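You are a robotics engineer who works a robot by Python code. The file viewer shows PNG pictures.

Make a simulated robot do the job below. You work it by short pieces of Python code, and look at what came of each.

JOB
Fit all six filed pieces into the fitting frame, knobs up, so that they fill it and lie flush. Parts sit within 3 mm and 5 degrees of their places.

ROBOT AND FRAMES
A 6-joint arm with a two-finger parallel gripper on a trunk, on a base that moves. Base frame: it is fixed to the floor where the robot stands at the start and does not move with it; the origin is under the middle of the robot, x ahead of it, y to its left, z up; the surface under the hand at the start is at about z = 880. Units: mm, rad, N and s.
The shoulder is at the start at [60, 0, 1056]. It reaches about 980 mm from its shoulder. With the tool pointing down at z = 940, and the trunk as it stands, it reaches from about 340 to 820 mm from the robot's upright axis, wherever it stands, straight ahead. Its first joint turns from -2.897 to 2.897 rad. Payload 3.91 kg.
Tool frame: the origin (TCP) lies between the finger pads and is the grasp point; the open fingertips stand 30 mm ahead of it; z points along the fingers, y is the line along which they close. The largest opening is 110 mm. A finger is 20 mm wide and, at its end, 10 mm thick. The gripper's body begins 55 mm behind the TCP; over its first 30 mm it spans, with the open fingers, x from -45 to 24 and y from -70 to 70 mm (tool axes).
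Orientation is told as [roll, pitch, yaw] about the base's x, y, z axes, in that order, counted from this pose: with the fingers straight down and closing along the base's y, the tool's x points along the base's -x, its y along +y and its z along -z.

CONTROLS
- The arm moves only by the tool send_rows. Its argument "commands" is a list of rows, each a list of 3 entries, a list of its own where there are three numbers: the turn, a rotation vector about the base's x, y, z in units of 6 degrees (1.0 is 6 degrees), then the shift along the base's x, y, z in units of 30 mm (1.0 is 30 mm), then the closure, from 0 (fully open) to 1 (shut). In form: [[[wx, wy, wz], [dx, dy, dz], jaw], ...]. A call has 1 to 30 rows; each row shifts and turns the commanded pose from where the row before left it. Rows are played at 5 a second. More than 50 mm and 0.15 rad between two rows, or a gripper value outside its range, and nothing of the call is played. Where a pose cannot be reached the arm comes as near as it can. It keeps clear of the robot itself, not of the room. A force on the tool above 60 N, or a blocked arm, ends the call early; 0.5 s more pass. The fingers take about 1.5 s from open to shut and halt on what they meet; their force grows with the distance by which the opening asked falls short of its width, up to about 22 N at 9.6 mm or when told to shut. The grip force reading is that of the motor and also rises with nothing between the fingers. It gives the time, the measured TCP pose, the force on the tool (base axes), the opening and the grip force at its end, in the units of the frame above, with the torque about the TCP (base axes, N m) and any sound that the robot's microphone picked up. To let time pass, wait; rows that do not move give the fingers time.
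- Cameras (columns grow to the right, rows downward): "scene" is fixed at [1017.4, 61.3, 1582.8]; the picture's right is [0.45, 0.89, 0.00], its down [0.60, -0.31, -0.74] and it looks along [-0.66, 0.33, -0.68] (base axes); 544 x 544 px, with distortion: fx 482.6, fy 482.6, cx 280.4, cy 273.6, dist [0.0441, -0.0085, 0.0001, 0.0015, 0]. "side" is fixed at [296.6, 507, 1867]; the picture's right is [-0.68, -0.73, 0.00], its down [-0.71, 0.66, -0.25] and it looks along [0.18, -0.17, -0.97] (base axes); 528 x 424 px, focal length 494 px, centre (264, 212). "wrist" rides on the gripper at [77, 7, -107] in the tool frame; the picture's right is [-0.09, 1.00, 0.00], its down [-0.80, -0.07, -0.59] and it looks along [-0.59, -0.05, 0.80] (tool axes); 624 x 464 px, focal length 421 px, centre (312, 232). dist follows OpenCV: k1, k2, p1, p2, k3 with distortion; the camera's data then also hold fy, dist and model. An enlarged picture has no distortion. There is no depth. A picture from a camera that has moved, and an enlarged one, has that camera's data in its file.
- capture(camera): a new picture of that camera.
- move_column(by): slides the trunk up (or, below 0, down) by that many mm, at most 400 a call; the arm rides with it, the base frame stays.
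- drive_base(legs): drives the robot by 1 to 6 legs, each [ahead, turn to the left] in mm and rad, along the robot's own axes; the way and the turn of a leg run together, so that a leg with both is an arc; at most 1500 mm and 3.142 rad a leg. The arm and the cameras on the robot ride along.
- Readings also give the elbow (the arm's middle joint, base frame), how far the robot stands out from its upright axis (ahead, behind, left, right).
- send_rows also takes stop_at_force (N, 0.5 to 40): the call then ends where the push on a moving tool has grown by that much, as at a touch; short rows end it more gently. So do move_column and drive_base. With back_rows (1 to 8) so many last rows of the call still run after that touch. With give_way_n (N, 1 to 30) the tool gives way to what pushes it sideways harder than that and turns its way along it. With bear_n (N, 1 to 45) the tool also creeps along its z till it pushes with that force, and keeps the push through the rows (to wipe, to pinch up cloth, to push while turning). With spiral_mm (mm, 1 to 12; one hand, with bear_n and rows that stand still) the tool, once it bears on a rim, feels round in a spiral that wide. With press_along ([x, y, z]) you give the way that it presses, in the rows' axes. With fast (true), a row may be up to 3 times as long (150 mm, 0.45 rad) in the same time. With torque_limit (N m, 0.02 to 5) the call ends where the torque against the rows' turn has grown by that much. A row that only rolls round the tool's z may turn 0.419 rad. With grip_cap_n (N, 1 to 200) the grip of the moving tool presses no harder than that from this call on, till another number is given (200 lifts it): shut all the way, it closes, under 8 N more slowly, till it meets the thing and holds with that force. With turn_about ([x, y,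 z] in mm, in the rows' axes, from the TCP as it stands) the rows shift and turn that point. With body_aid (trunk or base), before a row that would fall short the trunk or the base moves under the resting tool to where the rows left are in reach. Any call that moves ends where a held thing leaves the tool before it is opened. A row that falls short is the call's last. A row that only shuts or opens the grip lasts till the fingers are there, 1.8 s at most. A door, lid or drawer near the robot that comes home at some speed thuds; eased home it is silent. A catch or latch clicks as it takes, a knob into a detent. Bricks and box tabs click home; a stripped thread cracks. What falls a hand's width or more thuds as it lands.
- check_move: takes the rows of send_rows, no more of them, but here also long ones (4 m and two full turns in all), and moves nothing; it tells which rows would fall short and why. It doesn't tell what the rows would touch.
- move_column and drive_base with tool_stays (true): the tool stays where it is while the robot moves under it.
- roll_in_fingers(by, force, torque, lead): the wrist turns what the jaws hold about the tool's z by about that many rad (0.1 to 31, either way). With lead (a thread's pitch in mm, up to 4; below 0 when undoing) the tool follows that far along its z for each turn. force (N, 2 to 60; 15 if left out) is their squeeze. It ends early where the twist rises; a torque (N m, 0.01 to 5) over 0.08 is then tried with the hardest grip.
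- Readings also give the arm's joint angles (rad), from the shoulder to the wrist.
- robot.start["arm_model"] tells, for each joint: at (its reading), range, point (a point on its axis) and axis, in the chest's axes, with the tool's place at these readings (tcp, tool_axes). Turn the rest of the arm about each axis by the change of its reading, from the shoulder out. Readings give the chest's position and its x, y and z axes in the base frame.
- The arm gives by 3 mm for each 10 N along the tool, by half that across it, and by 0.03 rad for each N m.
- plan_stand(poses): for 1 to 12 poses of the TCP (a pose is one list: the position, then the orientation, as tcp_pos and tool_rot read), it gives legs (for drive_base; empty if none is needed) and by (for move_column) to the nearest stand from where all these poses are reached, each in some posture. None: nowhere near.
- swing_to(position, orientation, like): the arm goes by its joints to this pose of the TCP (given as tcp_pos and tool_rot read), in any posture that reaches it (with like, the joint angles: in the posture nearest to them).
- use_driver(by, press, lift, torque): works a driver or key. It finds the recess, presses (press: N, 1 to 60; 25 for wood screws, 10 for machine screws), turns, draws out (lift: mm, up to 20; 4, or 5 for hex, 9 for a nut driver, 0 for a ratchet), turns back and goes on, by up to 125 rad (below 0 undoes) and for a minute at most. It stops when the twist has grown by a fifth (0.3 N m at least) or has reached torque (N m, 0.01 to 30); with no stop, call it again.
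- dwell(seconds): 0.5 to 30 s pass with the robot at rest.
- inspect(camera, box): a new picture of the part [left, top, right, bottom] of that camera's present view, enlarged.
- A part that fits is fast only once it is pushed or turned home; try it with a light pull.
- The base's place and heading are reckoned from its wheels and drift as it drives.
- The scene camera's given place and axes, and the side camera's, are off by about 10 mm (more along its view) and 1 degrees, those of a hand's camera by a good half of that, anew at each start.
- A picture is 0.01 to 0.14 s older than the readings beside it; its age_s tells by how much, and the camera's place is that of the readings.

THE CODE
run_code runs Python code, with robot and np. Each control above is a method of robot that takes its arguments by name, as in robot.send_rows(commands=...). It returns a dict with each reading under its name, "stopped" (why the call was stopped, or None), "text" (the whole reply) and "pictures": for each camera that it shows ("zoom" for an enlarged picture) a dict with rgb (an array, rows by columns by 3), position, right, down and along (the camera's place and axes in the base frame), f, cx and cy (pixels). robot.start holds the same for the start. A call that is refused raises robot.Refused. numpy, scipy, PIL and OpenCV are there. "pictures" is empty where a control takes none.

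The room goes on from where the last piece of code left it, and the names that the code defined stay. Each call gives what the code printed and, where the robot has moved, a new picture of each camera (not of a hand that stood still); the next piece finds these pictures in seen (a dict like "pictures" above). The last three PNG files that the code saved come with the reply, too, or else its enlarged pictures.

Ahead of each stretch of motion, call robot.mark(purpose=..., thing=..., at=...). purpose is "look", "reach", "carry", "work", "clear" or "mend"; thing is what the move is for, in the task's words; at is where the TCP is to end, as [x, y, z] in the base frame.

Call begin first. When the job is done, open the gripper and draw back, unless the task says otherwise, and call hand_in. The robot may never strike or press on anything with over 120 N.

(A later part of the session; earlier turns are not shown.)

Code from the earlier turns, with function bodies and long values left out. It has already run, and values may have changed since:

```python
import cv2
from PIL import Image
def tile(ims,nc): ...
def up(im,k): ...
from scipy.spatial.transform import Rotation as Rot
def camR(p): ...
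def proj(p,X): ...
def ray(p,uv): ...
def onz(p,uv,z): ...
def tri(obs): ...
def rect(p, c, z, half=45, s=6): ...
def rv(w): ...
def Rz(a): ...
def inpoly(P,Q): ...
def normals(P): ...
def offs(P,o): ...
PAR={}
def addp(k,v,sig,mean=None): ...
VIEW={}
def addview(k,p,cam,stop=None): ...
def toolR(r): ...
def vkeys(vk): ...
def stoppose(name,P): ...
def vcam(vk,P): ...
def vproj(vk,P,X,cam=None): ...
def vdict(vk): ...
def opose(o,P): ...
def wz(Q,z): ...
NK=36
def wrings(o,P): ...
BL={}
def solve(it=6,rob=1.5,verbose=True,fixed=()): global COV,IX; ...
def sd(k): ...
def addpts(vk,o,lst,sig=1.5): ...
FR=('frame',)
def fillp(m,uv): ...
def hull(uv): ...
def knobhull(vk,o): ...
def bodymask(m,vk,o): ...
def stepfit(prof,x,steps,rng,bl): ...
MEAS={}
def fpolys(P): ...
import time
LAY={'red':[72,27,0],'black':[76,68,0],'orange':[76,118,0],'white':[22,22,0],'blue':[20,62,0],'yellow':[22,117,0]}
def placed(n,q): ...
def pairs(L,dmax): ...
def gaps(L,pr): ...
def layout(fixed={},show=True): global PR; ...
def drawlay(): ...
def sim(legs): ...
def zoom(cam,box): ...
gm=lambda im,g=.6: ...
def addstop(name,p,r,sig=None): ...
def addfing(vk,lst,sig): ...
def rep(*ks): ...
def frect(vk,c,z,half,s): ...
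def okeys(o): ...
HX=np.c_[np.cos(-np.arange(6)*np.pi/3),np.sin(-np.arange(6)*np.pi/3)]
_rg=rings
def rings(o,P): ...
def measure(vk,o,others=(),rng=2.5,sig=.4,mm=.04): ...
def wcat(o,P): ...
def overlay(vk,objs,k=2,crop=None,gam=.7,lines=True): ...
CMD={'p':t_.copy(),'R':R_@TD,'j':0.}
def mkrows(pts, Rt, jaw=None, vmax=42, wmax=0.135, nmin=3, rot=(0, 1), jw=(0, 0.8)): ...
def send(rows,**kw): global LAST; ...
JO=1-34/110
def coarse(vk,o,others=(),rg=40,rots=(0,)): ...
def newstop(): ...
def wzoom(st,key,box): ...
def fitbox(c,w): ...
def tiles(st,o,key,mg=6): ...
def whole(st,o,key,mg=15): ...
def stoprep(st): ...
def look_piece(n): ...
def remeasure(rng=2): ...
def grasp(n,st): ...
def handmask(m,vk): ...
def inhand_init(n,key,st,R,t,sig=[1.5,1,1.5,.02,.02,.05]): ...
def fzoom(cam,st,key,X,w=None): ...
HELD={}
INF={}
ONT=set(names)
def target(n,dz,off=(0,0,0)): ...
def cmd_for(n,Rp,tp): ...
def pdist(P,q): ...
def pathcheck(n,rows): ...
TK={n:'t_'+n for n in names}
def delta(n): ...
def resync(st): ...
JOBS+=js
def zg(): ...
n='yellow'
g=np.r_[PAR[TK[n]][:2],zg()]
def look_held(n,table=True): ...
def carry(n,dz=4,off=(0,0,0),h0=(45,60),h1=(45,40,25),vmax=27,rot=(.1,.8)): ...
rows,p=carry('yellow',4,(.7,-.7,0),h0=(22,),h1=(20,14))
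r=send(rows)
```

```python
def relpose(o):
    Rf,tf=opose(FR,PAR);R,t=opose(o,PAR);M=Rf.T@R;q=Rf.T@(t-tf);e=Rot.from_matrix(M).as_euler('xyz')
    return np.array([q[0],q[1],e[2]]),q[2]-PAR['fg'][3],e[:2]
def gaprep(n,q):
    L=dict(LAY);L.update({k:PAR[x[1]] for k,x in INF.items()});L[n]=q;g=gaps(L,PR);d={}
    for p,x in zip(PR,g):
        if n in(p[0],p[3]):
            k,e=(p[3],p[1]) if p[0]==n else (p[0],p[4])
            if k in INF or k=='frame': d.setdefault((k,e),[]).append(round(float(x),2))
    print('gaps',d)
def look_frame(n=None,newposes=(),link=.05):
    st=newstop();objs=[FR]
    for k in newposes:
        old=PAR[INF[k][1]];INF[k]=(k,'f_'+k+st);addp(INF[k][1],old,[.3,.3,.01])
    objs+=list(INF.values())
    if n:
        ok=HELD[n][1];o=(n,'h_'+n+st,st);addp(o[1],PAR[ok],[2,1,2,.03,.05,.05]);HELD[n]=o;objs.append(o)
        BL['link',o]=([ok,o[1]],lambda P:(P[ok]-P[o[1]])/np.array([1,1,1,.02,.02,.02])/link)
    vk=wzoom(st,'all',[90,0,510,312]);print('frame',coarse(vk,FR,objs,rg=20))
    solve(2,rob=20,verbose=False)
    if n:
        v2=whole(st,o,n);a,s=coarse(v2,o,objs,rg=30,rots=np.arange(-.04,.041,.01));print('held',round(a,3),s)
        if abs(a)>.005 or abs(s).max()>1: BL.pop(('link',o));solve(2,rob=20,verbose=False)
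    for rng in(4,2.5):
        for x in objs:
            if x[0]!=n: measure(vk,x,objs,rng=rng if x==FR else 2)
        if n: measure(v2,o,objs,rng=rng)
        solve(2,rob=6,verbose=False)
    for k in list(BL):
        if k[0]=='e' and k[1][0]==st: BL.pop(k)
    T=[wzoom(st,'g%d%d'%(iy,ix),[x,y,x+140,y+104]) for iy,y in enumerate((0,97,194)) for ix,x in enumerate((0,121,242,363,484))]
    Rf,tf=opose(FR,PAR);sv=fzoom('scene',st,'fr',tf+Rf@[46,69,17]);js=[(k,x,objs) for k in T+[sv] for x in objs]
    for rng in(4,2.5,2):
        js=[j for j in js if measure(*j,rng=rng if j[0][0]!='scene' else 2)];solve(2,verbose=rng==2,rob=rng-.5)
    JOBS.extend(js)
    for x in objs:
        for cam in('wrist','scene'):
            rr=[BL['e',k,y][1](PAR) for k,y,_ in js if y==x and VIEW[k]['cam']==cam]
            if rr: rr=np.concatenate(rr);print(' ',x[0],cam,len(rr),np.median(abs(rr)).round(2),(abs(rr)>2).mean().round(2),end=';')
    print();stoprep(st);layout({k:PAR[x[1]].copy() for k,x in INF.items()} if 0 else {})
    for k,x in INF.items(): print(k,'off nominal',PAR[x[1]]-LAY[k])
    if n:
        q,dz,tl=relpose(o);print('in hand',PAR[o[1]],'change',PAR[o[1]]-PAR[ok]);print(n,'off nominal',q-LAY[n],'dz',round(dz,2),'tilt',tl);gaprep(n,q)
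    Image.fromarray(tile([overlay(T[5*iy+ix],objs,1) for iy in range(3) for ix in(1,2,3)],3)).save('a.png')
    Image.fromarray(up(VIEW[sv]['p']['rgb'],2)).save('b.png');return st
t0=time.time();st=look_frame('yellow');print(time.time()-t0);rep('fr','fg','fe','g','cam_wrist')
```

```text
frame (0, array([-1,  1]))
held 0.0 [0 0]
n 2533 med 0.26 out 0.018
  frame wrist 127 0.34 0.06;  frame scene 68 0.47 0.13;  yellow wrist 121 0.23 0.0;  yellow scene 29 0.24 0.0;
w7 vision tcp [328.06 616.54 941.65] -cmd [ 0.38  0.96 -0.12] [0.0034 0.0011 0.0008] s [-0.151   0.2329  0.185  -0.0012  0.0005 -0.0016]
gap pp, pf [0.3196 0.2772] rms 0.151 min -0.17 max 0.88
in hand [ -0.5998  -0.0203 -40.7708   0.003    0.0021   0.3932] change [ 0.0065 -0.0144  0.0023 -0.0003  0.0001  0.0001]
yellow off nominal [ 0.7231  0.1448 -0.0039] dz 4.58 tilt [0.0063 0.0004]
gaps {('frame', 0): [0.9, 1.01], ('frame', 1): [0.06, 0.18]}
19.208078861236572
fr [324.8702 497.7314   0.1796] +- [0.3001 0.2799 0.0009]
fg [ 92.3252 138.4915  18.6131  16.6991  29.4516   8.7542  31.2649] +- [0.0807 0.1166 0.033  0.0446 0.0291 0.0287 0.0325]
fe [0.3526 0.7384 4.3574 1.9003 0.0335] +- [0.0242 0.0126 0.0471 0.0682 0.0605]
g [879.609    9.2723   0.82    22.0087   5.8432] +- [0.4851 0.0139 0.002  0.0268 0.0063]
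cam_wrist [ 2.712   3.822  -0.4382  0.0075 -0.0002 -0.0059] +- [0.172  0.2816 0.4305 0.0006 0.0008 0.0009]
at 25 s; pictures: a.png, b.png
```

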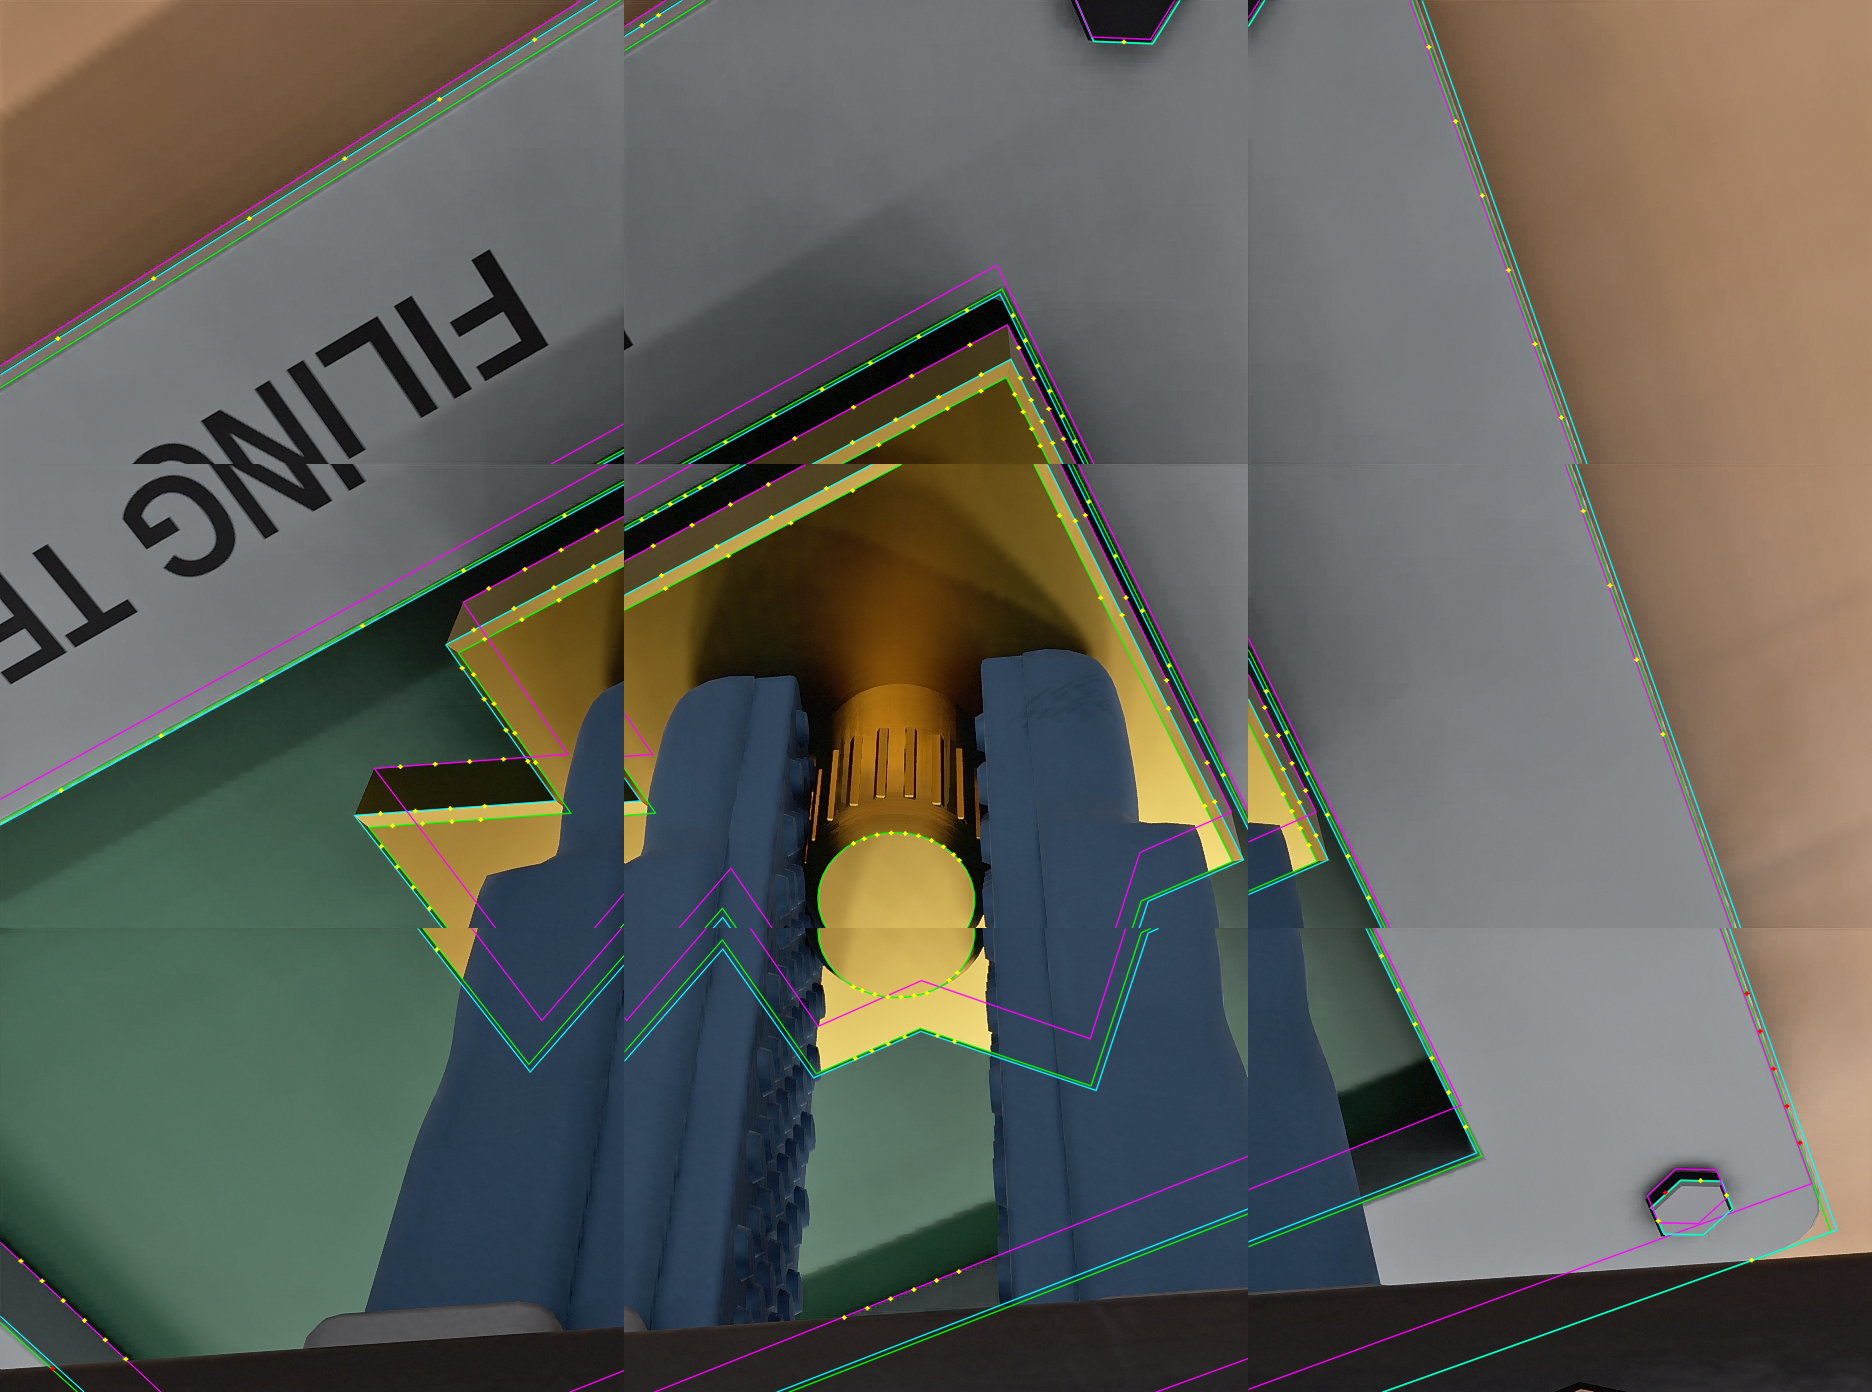

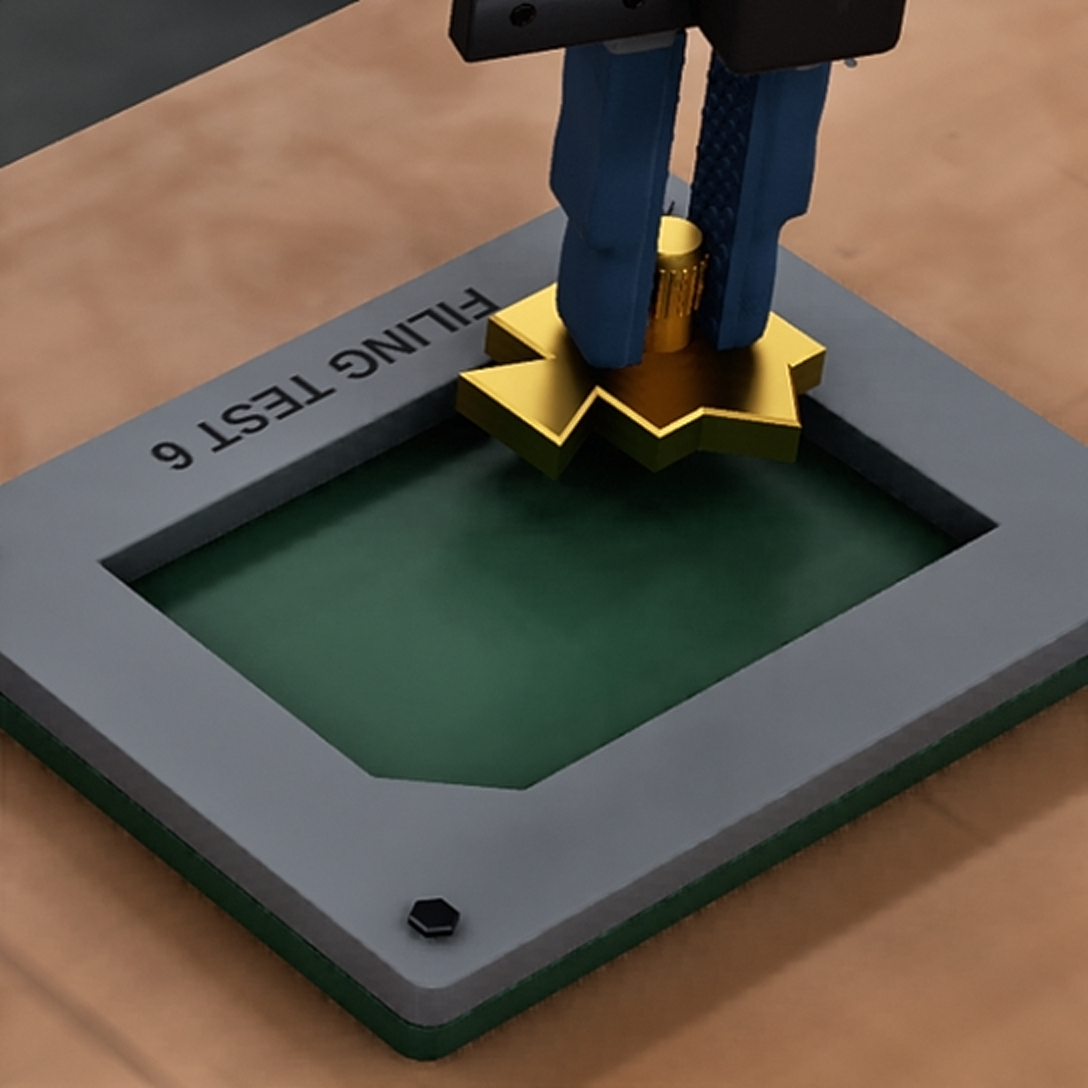

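```python
ims=[]
for c in((52,215),(328,68),(413,244),(465,255),(132,288),(120,82)):
    p=zoom('wrist',fitbox(c,104));b=fitbox(c,104);x,y=int((c[0]-b[0])*6),int((c[1]-b[1])*6);x=np.clip(x,90,534)
    ims.append(gm(up(p['rgb'][y-90:y+90,x-90:x+90],3)))
Image.fromarray(tile(ims,3)).save('a.png')
for k in BL:
    if k[0]=='e' and k[2]==FR:
        M=MEAS[k[1],FR];rr=BL[k][1](PAR)*M[:,5];cam=vcam(k[1],PAR);sc=VIEW[k[1]]['p']['f']/((wrings(FR,PAR)[0].mean(0)-cam[1])@cam[0][2]);d={}
        for m,e in zip(M,rr):
            if m[0]<6: d.setdefault('%d%d.%d'%tuple(m[:3]),[]).append(e/sc)
        print(k[1],{a:round(float(np.mean(b)),2) for a,b in d.items()})
```

```text
('side', 'frame') {'00.0': -0.19, '01.1': 0.21, '01.2': 0.18, '00.3': 0.05, '00.4': 0.13, '34.0': -0.05, '34.1': 0.16, '33.2': 0.02, '34.3': 0.2}
('scene', 'frame') {'00.0': 0.02, '00.1': 0.08, '01.2': 0.05, '22.2': 0.09, '01.3': -0.07, '22.3': 0.01, '00.4': 0.09, '33.0': -0.12, '33.1': -0.03, '34.2': -0.28, '34.3': -0.19}
('w1', 'f1') {'01.3': -0.02, '01.4': -0.02, '22.4': 0.01, '34.0': -0.07}
('w1', 'f2') {'01.0': 0.15, '22.0': -0.05, '01.1': 0.04, '22.1': 0.0, '01.4': -0.02, '22.4': 0.02, '33.2': 0.02}
('w1', 'f3') {'01.2': -0.01, '22.2': -0.03, '01.3': -0.02, '34.0': -0.06}
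('w1', 'f4') {'01.1': 0.02, '22.1': -0.01, '01.2': -0.02, '22.2': -0.01, '34.1': -0.08, '33.2': 0.04}
('w1', 's0') {'01.3': -0.02, '01.4': -0.01, '22.4': 0.01, '34.0': -0.08, '34.3': 0.28}
('w1', 's1') {'01.2': -0.01, '22.2': -0.03, '01.3': -0.01, '34.0': -0.08, '34.1': -0.05}
('w1', 's2') {'01.1': 0.03, '22.1': -0.01, '01.2': -0.03, '22.2': -0.01, '34.1': -0.06, '33.2': 0.05}
('w1', 's3') {'01.0': 0.16, '22.0': -0.05, '01.1': 0.03, '22.1': 0.0, '01.4': -0.01, '22.4': 0.03, '33.2': 0.02, '34.3': 0.16}
('w7', 'g00') {'33.0': 0.01, '44.0': 0.01}
('w7', 'g01') {'44.0': 0.01}
('w7', 'g02') {'01.2': 0.01, '01.3': 0.01, '44.0': -0.0}
('w7', 'g03') {'33.1': 0.01}
('w7', 'g10') {'01.3': -0.0, '33.0': -0.02, '44.0': 0.0}
('w7', 'g11') {'01.3': 0.0}
('w7', 'g12') {'01.2': 0.02, '01.3': 0.01}
('w7', 'g13') {'01.2': 0.02, '33.1': -0.04}
('w7', 'g20') {'01.3': -0.01, '22.4': 0.05, '33.3': 0.03}
('w7', 'g21') {'01.4': -0.16, '22.4': 0.04}
('w7', 'g22') {'22.1': -0.06}
('w7', 'g23') {'01.2': -0.01, '33.1': 0.14, '33.2': -0.06}
('w7', 'g24') {'33.1': 0.13}
('scene', 'w7fr') {'00.0': -0.05, '00.1': -0.04, '01.2': -0.07, '22.2': 0.09, '01.3': -0.4, '22.3': 0.05, '00.4': 0.02, '33.0': -0.16, '33.1': -0.01, '34.2': 0.08, '34.3': 0.08}
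at 25 s; pictures: a.png
```

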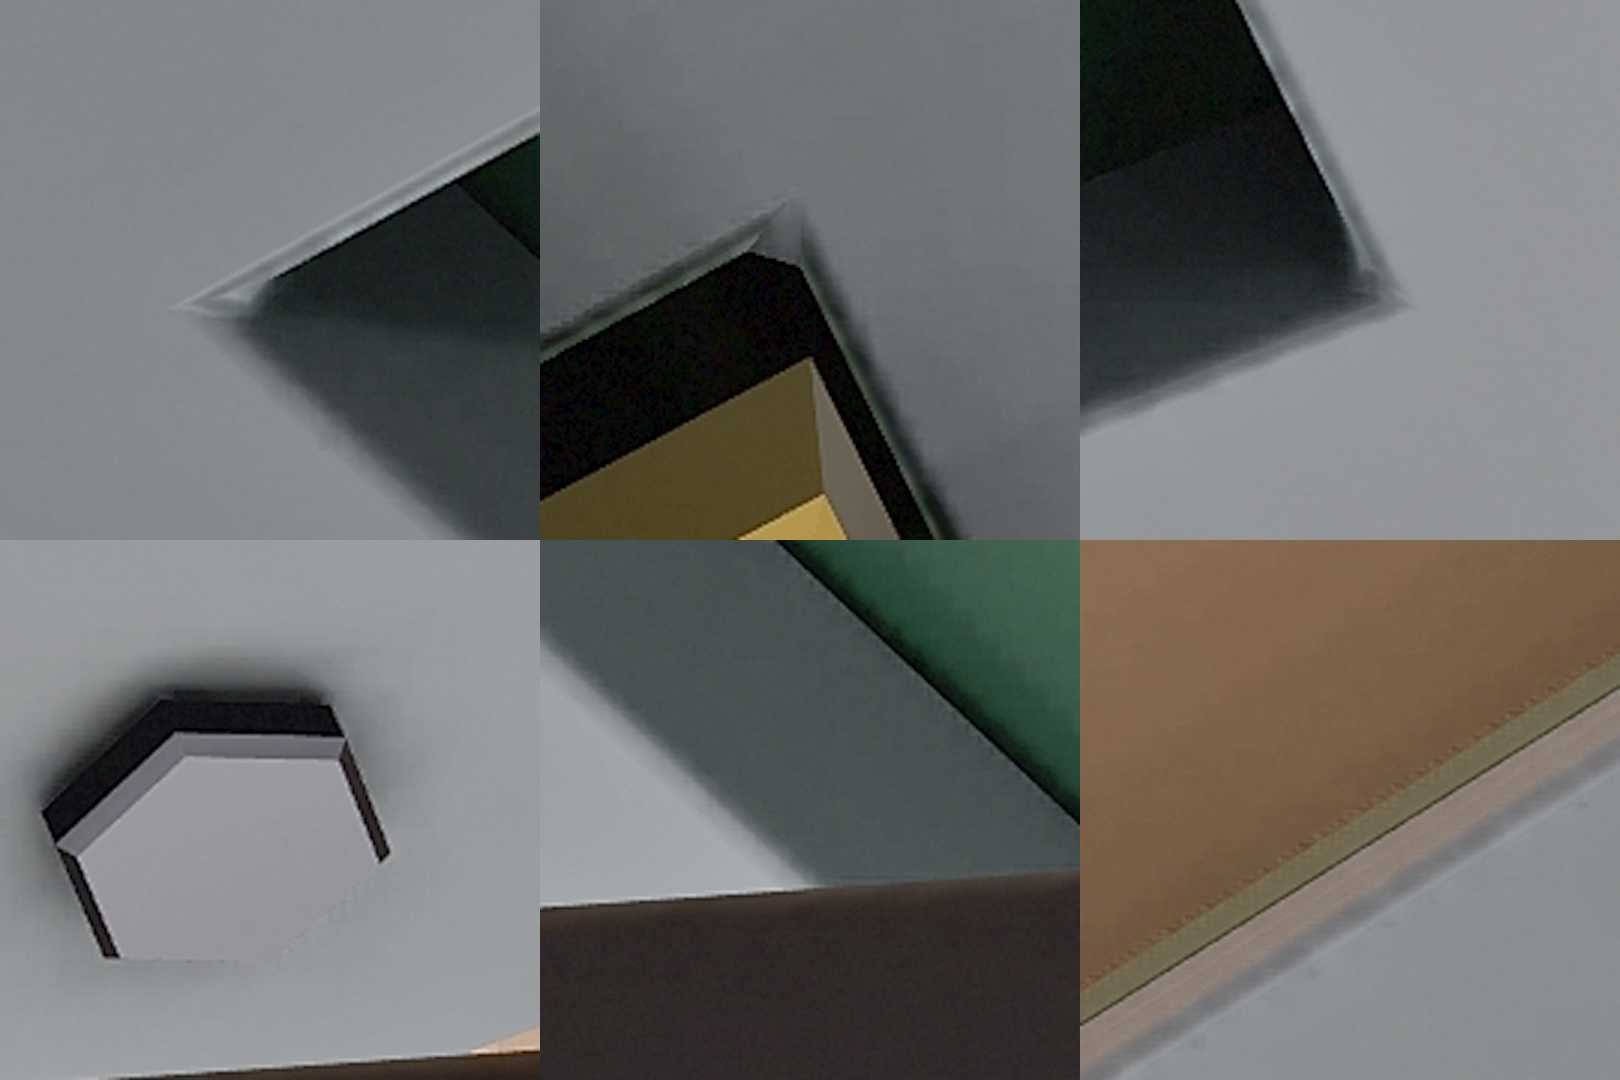

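```python
def rings(o,P):
    if o[0]!='frame': return _rg(o,P)
    I,O=fpolys(P);I=I[::-1];h=P['fg'][3];d=P['fg'][5];e,e2,r,hs,cs=P['fe'];x0,y0,x1,y1=P['fs'];I2=offs(I,-e);O2=offs(O,-e2)
    R=[wz(I2,h),wz(I,h-e),wz(I,h-d),wz(O2,h),wz(O,h-e2),wz(O,h-d)]
    for c in((x0,y0),(x0,y1),(x1,y1),(x1,y0)): R+=[wz(HX*(r-cs)+c,h+hs),wz(HX*r+c,h+hs-cs),wz(HX*r+c,h)]
    return R+[wz(I2,h-e),wz(O2,h-e2)]
def measure(vk,o,others=(),rng=2.5,sig=.17,mm=.012):
    v=VIEW[vk];img=v['img'];h,w=img.shape[:2];cam=vcam(vk,PAR)
    W=wrings(o,PAR);U=[vproj(vk,PAR,r,cam) for r in W]
    BL.pop(('pt',vk,o),None);BL.pop(('e',vk,o),None)
    A=np.concatenate(U)
    if (A.max(0)<0).any() or (A.min(0)>[w,h]).any(): return 0
    sc=v['p']['f']/((W[0].mean(0)-cam[1])@cam[0][2])
    if v['cam']!='wrist': sig=sig*1.7
    m=np.zeros((h,w),'u1');handmask(m,vk)
    for q in others:
        if q==o or q[0]=='frame': continue
        if o[0]=='frame' or o[1][0]!='h' or np.linalg.norm((opose(q,PAR)[1]-cam[1])[:2])<np.linalg.norm((opose(o,PAR)[1]-cam[1])[:2]): fillp(m,knobhull(vk,q))
        if q[1][0]=='h': bodymask(m,vk,q)
    ker=cv2.getStructuringElement(cv2.MORPH_ELLIPSE,(9,9))
    mk=cv2.dilate(m,ker)
    if o[0]!='frame': fillp(m,knobhull(vk,o))
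    mt=cv2.dilate(m,ker); mb=m.copy()
    if o[0]!='frame': fillp(mb,U[1])
    if o[0]=='frame' or o[1][0]=='f' or (FR in others and relpose(o)[1]<0):
        t=np.zeros_like(m);fillp(t,vproj(vk,PAR,wrings(FR,PAR)[1]));mb|=1-t
        for q in others:
            if q[0]!='frame' and q!=o: bodymask(mb,vk,q)
    mb=cv2.dilate(mb,ker)
    out=[]
    def seg(rs,ws,i,extra,mask,s0,endpx=4,mx=4,mn=5):
        X=sum(W[r]*x for r,x in zip(rs,ws));n_=len(X);X=X[[i,(i+1)%n_]]
        if ((X-cam[1])@cam[0][2]).min()<20: return
        a,b=vproj(vk,PAR,X,cam);L=np.linalg.norm(b-a)
        if L<2*endpx+1.5 or L>3e4: return
        d=(b-a)/L;nn=np.array([d[1],-d[0]])
        ts=np.arange(endpx,L-endpx,1.);q=a+ts[:,None]*d
        ok=(q[:,0]>10)&(q[:,0]<w-10)&(q[:,1]>10)&(q[:,1]<h-10);q=q[ok]
        q=q[mask[q[:,1].astype(int),q[:,0].astype(int)]==0]
        if len(q)<mn: return
        for qq in np.array_split(q,int(np.clip(len(q)//14,1,mx))):
            c=qq.mean(0);steps=[0.]
            if extra is not None:
                a2,b2=U[extra][i],U[extra][(i+1)%n_];d2=(b2-a2)/np.linalg.norm(b2-a2)
                steps.append((a2-c)@np.array([d2[1],-d2[0]]))
            x=np.arange(min(steps)-rng-2,max(steps)+rng+2.01,.5)
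            G=(qq[:,None,:]+x[None,:,None]*nn-.5).astype('f4')
            prof=cv2.remap(img,G[...,0],G[...,1],cv2.INTER_LINEAR,borderMode=cv2.BORDER_REPLICATE).mean(0).astype(float)
            r=stepfit(prof,x,steps,rng,.65)
            R3,W3=(list(rs)+[0,0])[:3],(list(ws)+[0,0])[:3]
            if extra is not None: R3,W3=[rs[0],extra,0],[.5,.5,0]
            if r: out.append((R3[0],R3[1],i,*(c+nn*(r[0]+np.mean(steps))),s0*np.hypot(sig,mm*sc)*(1+10/r[1]),R3[2],*W3))
    def part(r0,s0,epmm,bottom,mbot,mx=4,axis=None):
        n_=len(U[r0])
        for i in range(n_):
            j=(i+1)%n_;d=U[r0][j]-U[r0][i];d/=np.linalg.norm(d);nn=np.array([d[1],-d[0]])
            e1=((U[r0+1][i]+U[r0+1][j])/2-U[r0][i])@nn; e2=((U[r0+2][i]+U[r0+2][j])/2-U[r0][i])@nn-e1
            ep=max(3.5,epmm*sc);cl=1 if(e2>4 or e2<.3) else 3
            if axis:
                n3=W[r0+1][j]-W[r0+1][i];n3=np.array([-n3[1],n3[0],0])/np.linalg.norm(n3);c=cam[1]-W[r0+1][i]
                if c@n3<0:
                    mn_,mz=np.array([c[2],-c@n3])/np.hypot(c[2],c@n3)
                    seg((r0,r0+1,axis),(mz,mn_,1-mz-mn_),i,None,mt,s0*(1 if sc>9 else 2),ep,mx)
                elif sc<9: seg((r0,r0+1,axis),(.707,.707,-.414),i,None,mt,s0*6,ep,mx)
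            elif e1>rng+3: seg((r0,),(1,),i,None,mt,s0,ep,mx);seg((r0+1,),(1,),i,None,mt,s0*cl,ep,mx)
            elif e1>1: seg((r0,),(1,),i,r0+1,mt,s0*1.2*cl,ep,mx)
            else: seg((r0,),(1,),i,None,mt,s0*(1.2 if e1<0 else 2.5),ep,mx)
            if e2>rng+3 and bottom: seg((r0+2,),(1,),i,None,mbot,s0*bottom,ep,mx)
    if o[0]=='frame':
        part(0,1.2,1.5,1.2,mb,5,18);part(3,1.5,10,0,mt,5,19)
        for k in range(4): part(6+3*k,1.2 if sc>6 else 3,.4,3,mt,1)
    else:
        part(0,1,.8,1.5,mb)
        for i in range(NK): seg((3,),(1,),i,None,mk,2.5,0,1,2)
    if not out: return 0
    M=np.array(out);MEAS[vk,o]=M;ln=np.array([len(r) for r in W]);st=np.r_[0,np.cumsum(ln)]
    R3=M[:,[0,1,6]].astype(int);ii=M[:,2].astype(int);W3=M[:,7:10,None];R3=np.where(W3[...,0]==0,R3[:,:1],R3)
    ia=st[R3]+ii[:,None];ib=st[R3]+((ii+1)%ln[R3[:,0]])[:,None];iab=np.stack([ia,ib])
    def fn(P):
        a,b=vproj(vk,P,(wcat(o,P)[iab]*W3).sum(2));d=b-a;e=M[:,3:5]-a
        return (e[:,0]*d[:,1]-e[:,1]*d[:,0])/np.hypot(d[:,0],d[:,1])/M[:,5]
    BL['e',vk,o]=(vkeys(vk)+okeys(o),fn);return len(M)
addp('fe',[.6,.6,4.5,2.1,.55],[.15,.15,.2,.3,.05]);PAR['fg'][[4,6]]-=.2
t0=time.time()
for rg in(3,2.5,2): remeasure(rg)
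print(time.time()-t0);rep('fr','fg','fe','fs','g','cam_wrist');layout()
for k in BL:
    if k[0]=='e' and k[2]==FR:
        M=MEAS[k[1],FR];rr=BL[k][1](PAR)*M[:,5];cam=vcam(k[1],PAR);sc=VIEW[k[1]]['p']['f']/((wrings(FR,PAR)[0].mean(0)-cam[1])@cam[0][2]);d={}
        for m,e in zip(M,rr): d.setdefault('%d%s.%d'%(m[0],'m' if m[7]==.707 else '',m[2]) if m[0]<6 else 'scr',[]).append(e/sc if m[0]<6 else abs(e/sc))
        print(k[1],{a:round(float(np.median(b)),2) for a,b in d.items()})
q,dz,tl=relpose(HELD['yellow']);print(q-LAY['yellow'],dz,tl);gaprep('yellow',q)
```

```text
n 2355 med 0.18 out 0.004
n 2390 med 0.18 out 0.002
n 2420 med 0.17 out 0.0
7.38715124130249
fr [324.9874 497.7258   0.1797] +- [0.3038 0.2816 0.001 ]
fg [ 92.2952 138.4349  18.5169  16.9262  28.9194   9.0537  30.9229] +- [0.0913 0.1227 0.0358 0.0926 0.0458 0.0564 0.0315]
fe [1.0099 0.8707 4.5405 2.2708 0.4788] +- [0.0925 0.1009 0.0154 0.087  0.0182]
fs [-15.4885 -17.8585 108.2708 156.3063] +- [0.0359 0.0315 0.1135 0.137 ]
g [879.6568   9.2741   0.8199  22.0147   5.8384] +- [0.487  0.0171 0.0021 0.0355 0.0068]
cam_wrist [ 2.8238  3.8809 -0.3549  0.0071  0.0004 -0.0053] +- [0.178  0.2865 0.4345 0.0007 0.0008 0.0009]
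gap pp, pf [0.3209 0.2899] rms 0.124 min -0.07 max 0.8
('side', 'frame') {'0m.0': -0.19, '0m.1': -0.2, '0m.2': -0.22, '0.3': -0.17, '0m.4': 0.14, '3.0': -0.12, '3.1': -0.02, '3.2': 0.04, '3.3': -0.13}
('scene', 'frame') {'0.0': 0.1, '0.1': 0.05, '0m.2': -0.1, '2.2': 0.05, '0m.3': -0.19, '2.3': -0.04, '0.4': 0.09, '3.0': -0.05, '3.1': -0.1, '3m.2': -0.09, '3m.3': -0.18}
('w1', 'f1') {'0.3': 0.01, '0m.4': -0.1, '2.4': 0.0, '3m.0': -0.15}
('w1', 'f2') {'0m.0': 0.07, '2.0': -0.01, '0m.1': -0.03, '2.1': 0.0, '0m.4': -0.1, '2.4': 0.0, '3.2': 0.03}
('w1', 'f3') {'0m.2': -0.09, '2.2': 0.0, '0.3': -0.0, '3m.0': -0.13}
('w1', 'f4') {'0m.1': -0.01, '2.1': 0.0, '0m.2': -0.07, '2.2': 0.02, '3.1': 0.02, '3.2': 0.03}
('w1', 's0') {'0.3': -0.0, '0m.4': -0.09, '2.4': 0.0, '3m.0': -0.15, '3.3': 0.03, 'scr': 0.02}
('w1', 's1') {'0m.2': -0.07, '2.2': 0.0, '0.3': 0.01, '3m.0': -0.15, '3.1': 0.03, 'scr': 0.05}
('w1', 's2') {'0m.1': -0.01, '2.1': 0.0, '0m.2': -0.09, '2.2': 0.0, '3.1': 0.03, '3.2': 0.01, 'scr': 0.05}
('w1', 's3') {'0m.0': 0.05, '2.0': 0.01, '0m.1': -0.03, '2.1': 0.0, '0m.4': -0.1, '2.4': 0.02, '3.2': 0.03, '3.3': 0.02, 'scr': 0.02}
('w7', 'g02') {'0.2': -0.01, '0.3': -0.02, 'scr': 0.01}
('w7', 'g03') {'3.1': 0.02}
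('w7', 'g10') {'0.3': 0.01}
('w7', 'g11') {'0.3': 0.0}
('w7', 'g12') {'0.2': -0.01, '0.3': -0.01}
('w7', 'g13') {'0.2': 0.01, '3.1': -0.01}
('w7', 'g20') {'0.3': 0.01, '2.4': -0.02, '3.3': -0.02}
('w7', 'g21') {'2.4': 0.0}
('w7', 'g22') {'2.1': 0.01}
('w7', 'g23') {'0.2': 0.01, '3.1': -0.02, 'scr': 0.01}
('scene', 'w7fr') {'0.0': 0.0, '0.1': -0.07, '0m.2': -0.11, '2.2': 0.04, '0m.3': -0.11, '2.3': 0.0, '0.4': -0.0, '3.0': -0.11, '3.1': -0.07, '3m.2': 0.08, '3m.3': -0.06, 'scr': 0.15}
[ 0.661   0.1437 -0.0038] 4.349262805729886 [0.0064 0.0014]
gaps {('frame', 0): [0.85, 0.96], ('frame', 1): [0.07, 0.18]}
at 25 s; pictures: none, as the robot has not moved
```

```python
def steer(n,dz,off=(0,0,0),frac=.6,vmax=2.,hold=1,tilt=1.,**kw):
    # lower the held piece to dz over the frame's top, finishing the sideways correction early
    Rp,tp=target(n,dz,off);R0,_=opose(HELD[n],PAR);Rp=rv((1-tilt)*np.cross([0,0,1.],R0[:,2]))@Rp
    p,R=cmd_for(n,Rp,tp);d=p-CMD['p'];w=Rot.from_matrix(R@CMD['R'].T).as_rotvec();print('move',d,w)
    N=max(2,int(np.ceil(abs(d[2])/vmax)));t=np.arange(N+1)/N;a=np.diff(np.clip(t/frac,0,1))
    rows=[[w*x/np.radians(6),np.array([d[0]*x,d[1]*x,d[2]/N])/30,1.] for x in a]+[[[0,0,0],[0,0,0],1.]]*hold
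    return send(rows,**kw)
r=steer('yellow',1.0);st=look_frame('yellow')
```

```text
move [-0.7278 -0.0097 -3.3471] [-0.0061 -0.0025  0.0038]
3 rows t 25.5 stopped None | tcp [326.5, 616.4, 937.5] [-0.008, -0.006, -0.215] | cmd [326.96 615.57 938.42] [-0.0059 -0.0049 -0.213 ] | F [-0.2, 0.7, -2.7] [0.02, 0.02, 0.01] w 13.3 21.8
Traceback (most recent call last):
  File "code31", line 9, in <module>
    r=steer('yellow',1.0);st=look_frame('yellow')
                             ~~~~~~~~~~^^^^^^^^^^
  File "code28", line 20, in look_frame
    vk=wzoom(st,'all',[90,0,510,312]);print('frame',coarse(vk,FR,objs,rg=20))
                                                    ~~~~~~^^^^^^^^^^^^^^^^^^
  File "code19", line 16, in coarse
    for ri in [r0,r0+1]+([r0+2] if (U[r0+2][i]-U[r0+1][i])@nn>3 and (o[0]=='frame' or o[1][0]!='f') else []):
                                    ~^^^^^^
IndexError: list index out of range
at 26 s; pictures: scene, wrist, side, 133_zoom.png
```

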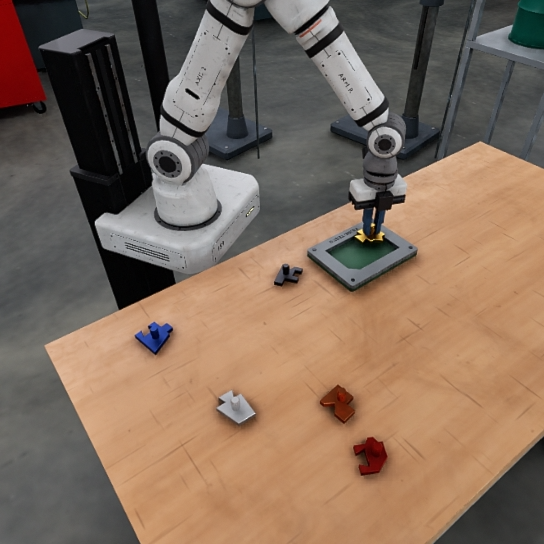

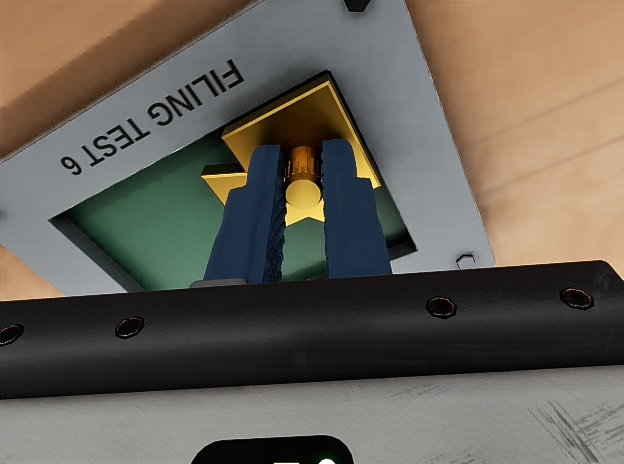

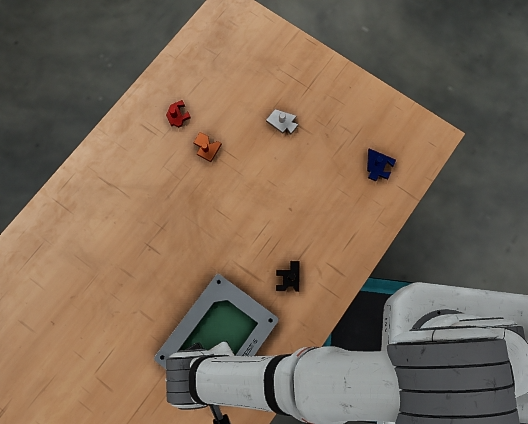

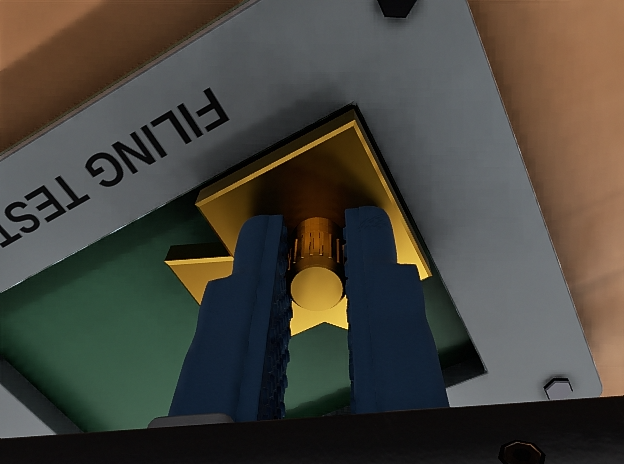

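```python
def coarse(vk,o,others=(),rg=40,rots=(0,)):
    v=VIEW[vk];img=cv2.GaussianBlur(np.sqrt(v['img'])*16,(0,0),1.2);h,w=img.shape[:2]
    gx=cv2.Sobel(img,-1,1,0)/8;gy=cv2.Sobel(img,-1,0,1)/8
    m=np.zeros((h,w),'u1');handmask(m,vk)
    for q in set(others)|{o}:
        if q[0]!='frame':
            fillp(m,knobhull(vk,q))
            if q!=o and q[1][0]=='h': bodymask(m,vk,q)
    if o==FR: m=cv2.dilate(m,np.ones((13,13),'u1'))
    best=None;R0,t0=opose(o,PAR);GX=np.pad(gx,((rg,rg),(rg,rg),(0,0)));GY=np.pad(gy,((rg,rg),(rg,rg),(0,0)))
    for a in rots:
        U=[vproj(vk,PAR,r@(R0@Rz(a)).T+t0) for r in rings(o,PAR)];P=[];Nn=[]
        for r0 in (range(0,18,3) if o[0]=='frame' else [0]):
            for i in range(len(U[r0])):
                j=(i+1)%len(U[r0]);d=U[r0+1][j]-U[r0+1][i];L=np.linalg.norm(d);d/=L;nn=np.array([d[1],-d[0]])
                for ri in ([r0] if o!=FR else [])+[r0+1]+([r0+2] if (U[r0+2][i]-U[r0+1][i])@nn>3 and (o[0]=='frame' or o[1][0]!='f') else []):
                    q=U[ri][i]+np.linspace(.05,.95,max(2,int(min(L,3000)/12)))[:,None]*(U[ri][j]-U[ri][i]);P+=list(q);Nn+=[nn]*len(q)
        acc=np.zeros((2*rg+1,2*rg+1))
        for q,nn in zip(P,Nn):
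            x,y=int(q[0]),int(q[1])
            if 0<=x<w and 0<=y<h and not m[y,x]:
                acc+=np.minimum(np.linalg.norm(GX[y:y+2*rg+1,x:x+2*rg+1]*nn[0]+GY[y:y+2*rg+1,x:x+2*rg+1]*nn[1],axis=2),20)**.7
        iy,ix=np.unravel_index(acc.argmax(),acc.shape)
        if best is None or acc.max()>best[0]: best=(acc.max(),a,np.array([ix-rg,iy-rg]),U)
    _,a,s,U=best
    lst=[(1,i,u+s) for i,u in enumerate(U[1])]
    if o[0]=='frame': lst=[(ri,i,u+s) for ri in(1,7,10,13,16) for i,u in enumerate(U[ri][:5 if ri==1 else 1]) if -150<u[0]<w+150 and -150<u[1]<h+150]
    if lst: addpts(vk,o,lst,1)
    return a,s
def dropstop(st):
    for k in list(BL):
        if any(q=='s_'+st or (q[:2] in('h_','f_') and q.endswith(st)) for q in BL[k][0]): BL.pop(k)
    JOBS[:]=[j for j in JOBS if VIEW[j[0]]['stop']!=st]
    for q in list(PAR):
        if q=='s_'+st or (q[:2] in('h_','f_') and q.endswith(st)): PAR.pop(q)
dropstop('w8');HELD['yellow']=('yellow','h_yelloww7','w7')
st=look_frame('yellow')
```

```text
frame (0, array([-4, -2]))
held 0.0 [0 0]
n 2720 med 0.18 out 0.003
  frame wrist 91 0.61 0.18;  frame scene 55 0.16 0.0;  yellow wrist 120 0.24 0.0;  yellow scene 28 0.4 0.0;
w9 vision tcp [327.49 616.02 938.18] -cmd [ 0.53  0.45 -0.25] [ 0.      0.0025 -0.0023] s [0.876  0.393  0.1285 0.002  0.0016 0.0005]
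gap pp, pf [0.3198 0.2726] rms 0.122 min -0.07 max 0.79
in hand [ -0.5468   0.0238 -40.8423   0.0027   0.0023   0.394 ] change [ 0.0144 -0.0021 -0.0313 -0.0002 -0.0001  0.    ]
yellow off nominal [ 0.3386 -0.4838 -0.0031] dz 0.83 tilt [-0.0035  0.0013]
gaps {('frame', 0): [0.52, 0.6], ('frame', 1): [0.7, 0.78]}
at 26 s; pictures: a.png, b.png
```

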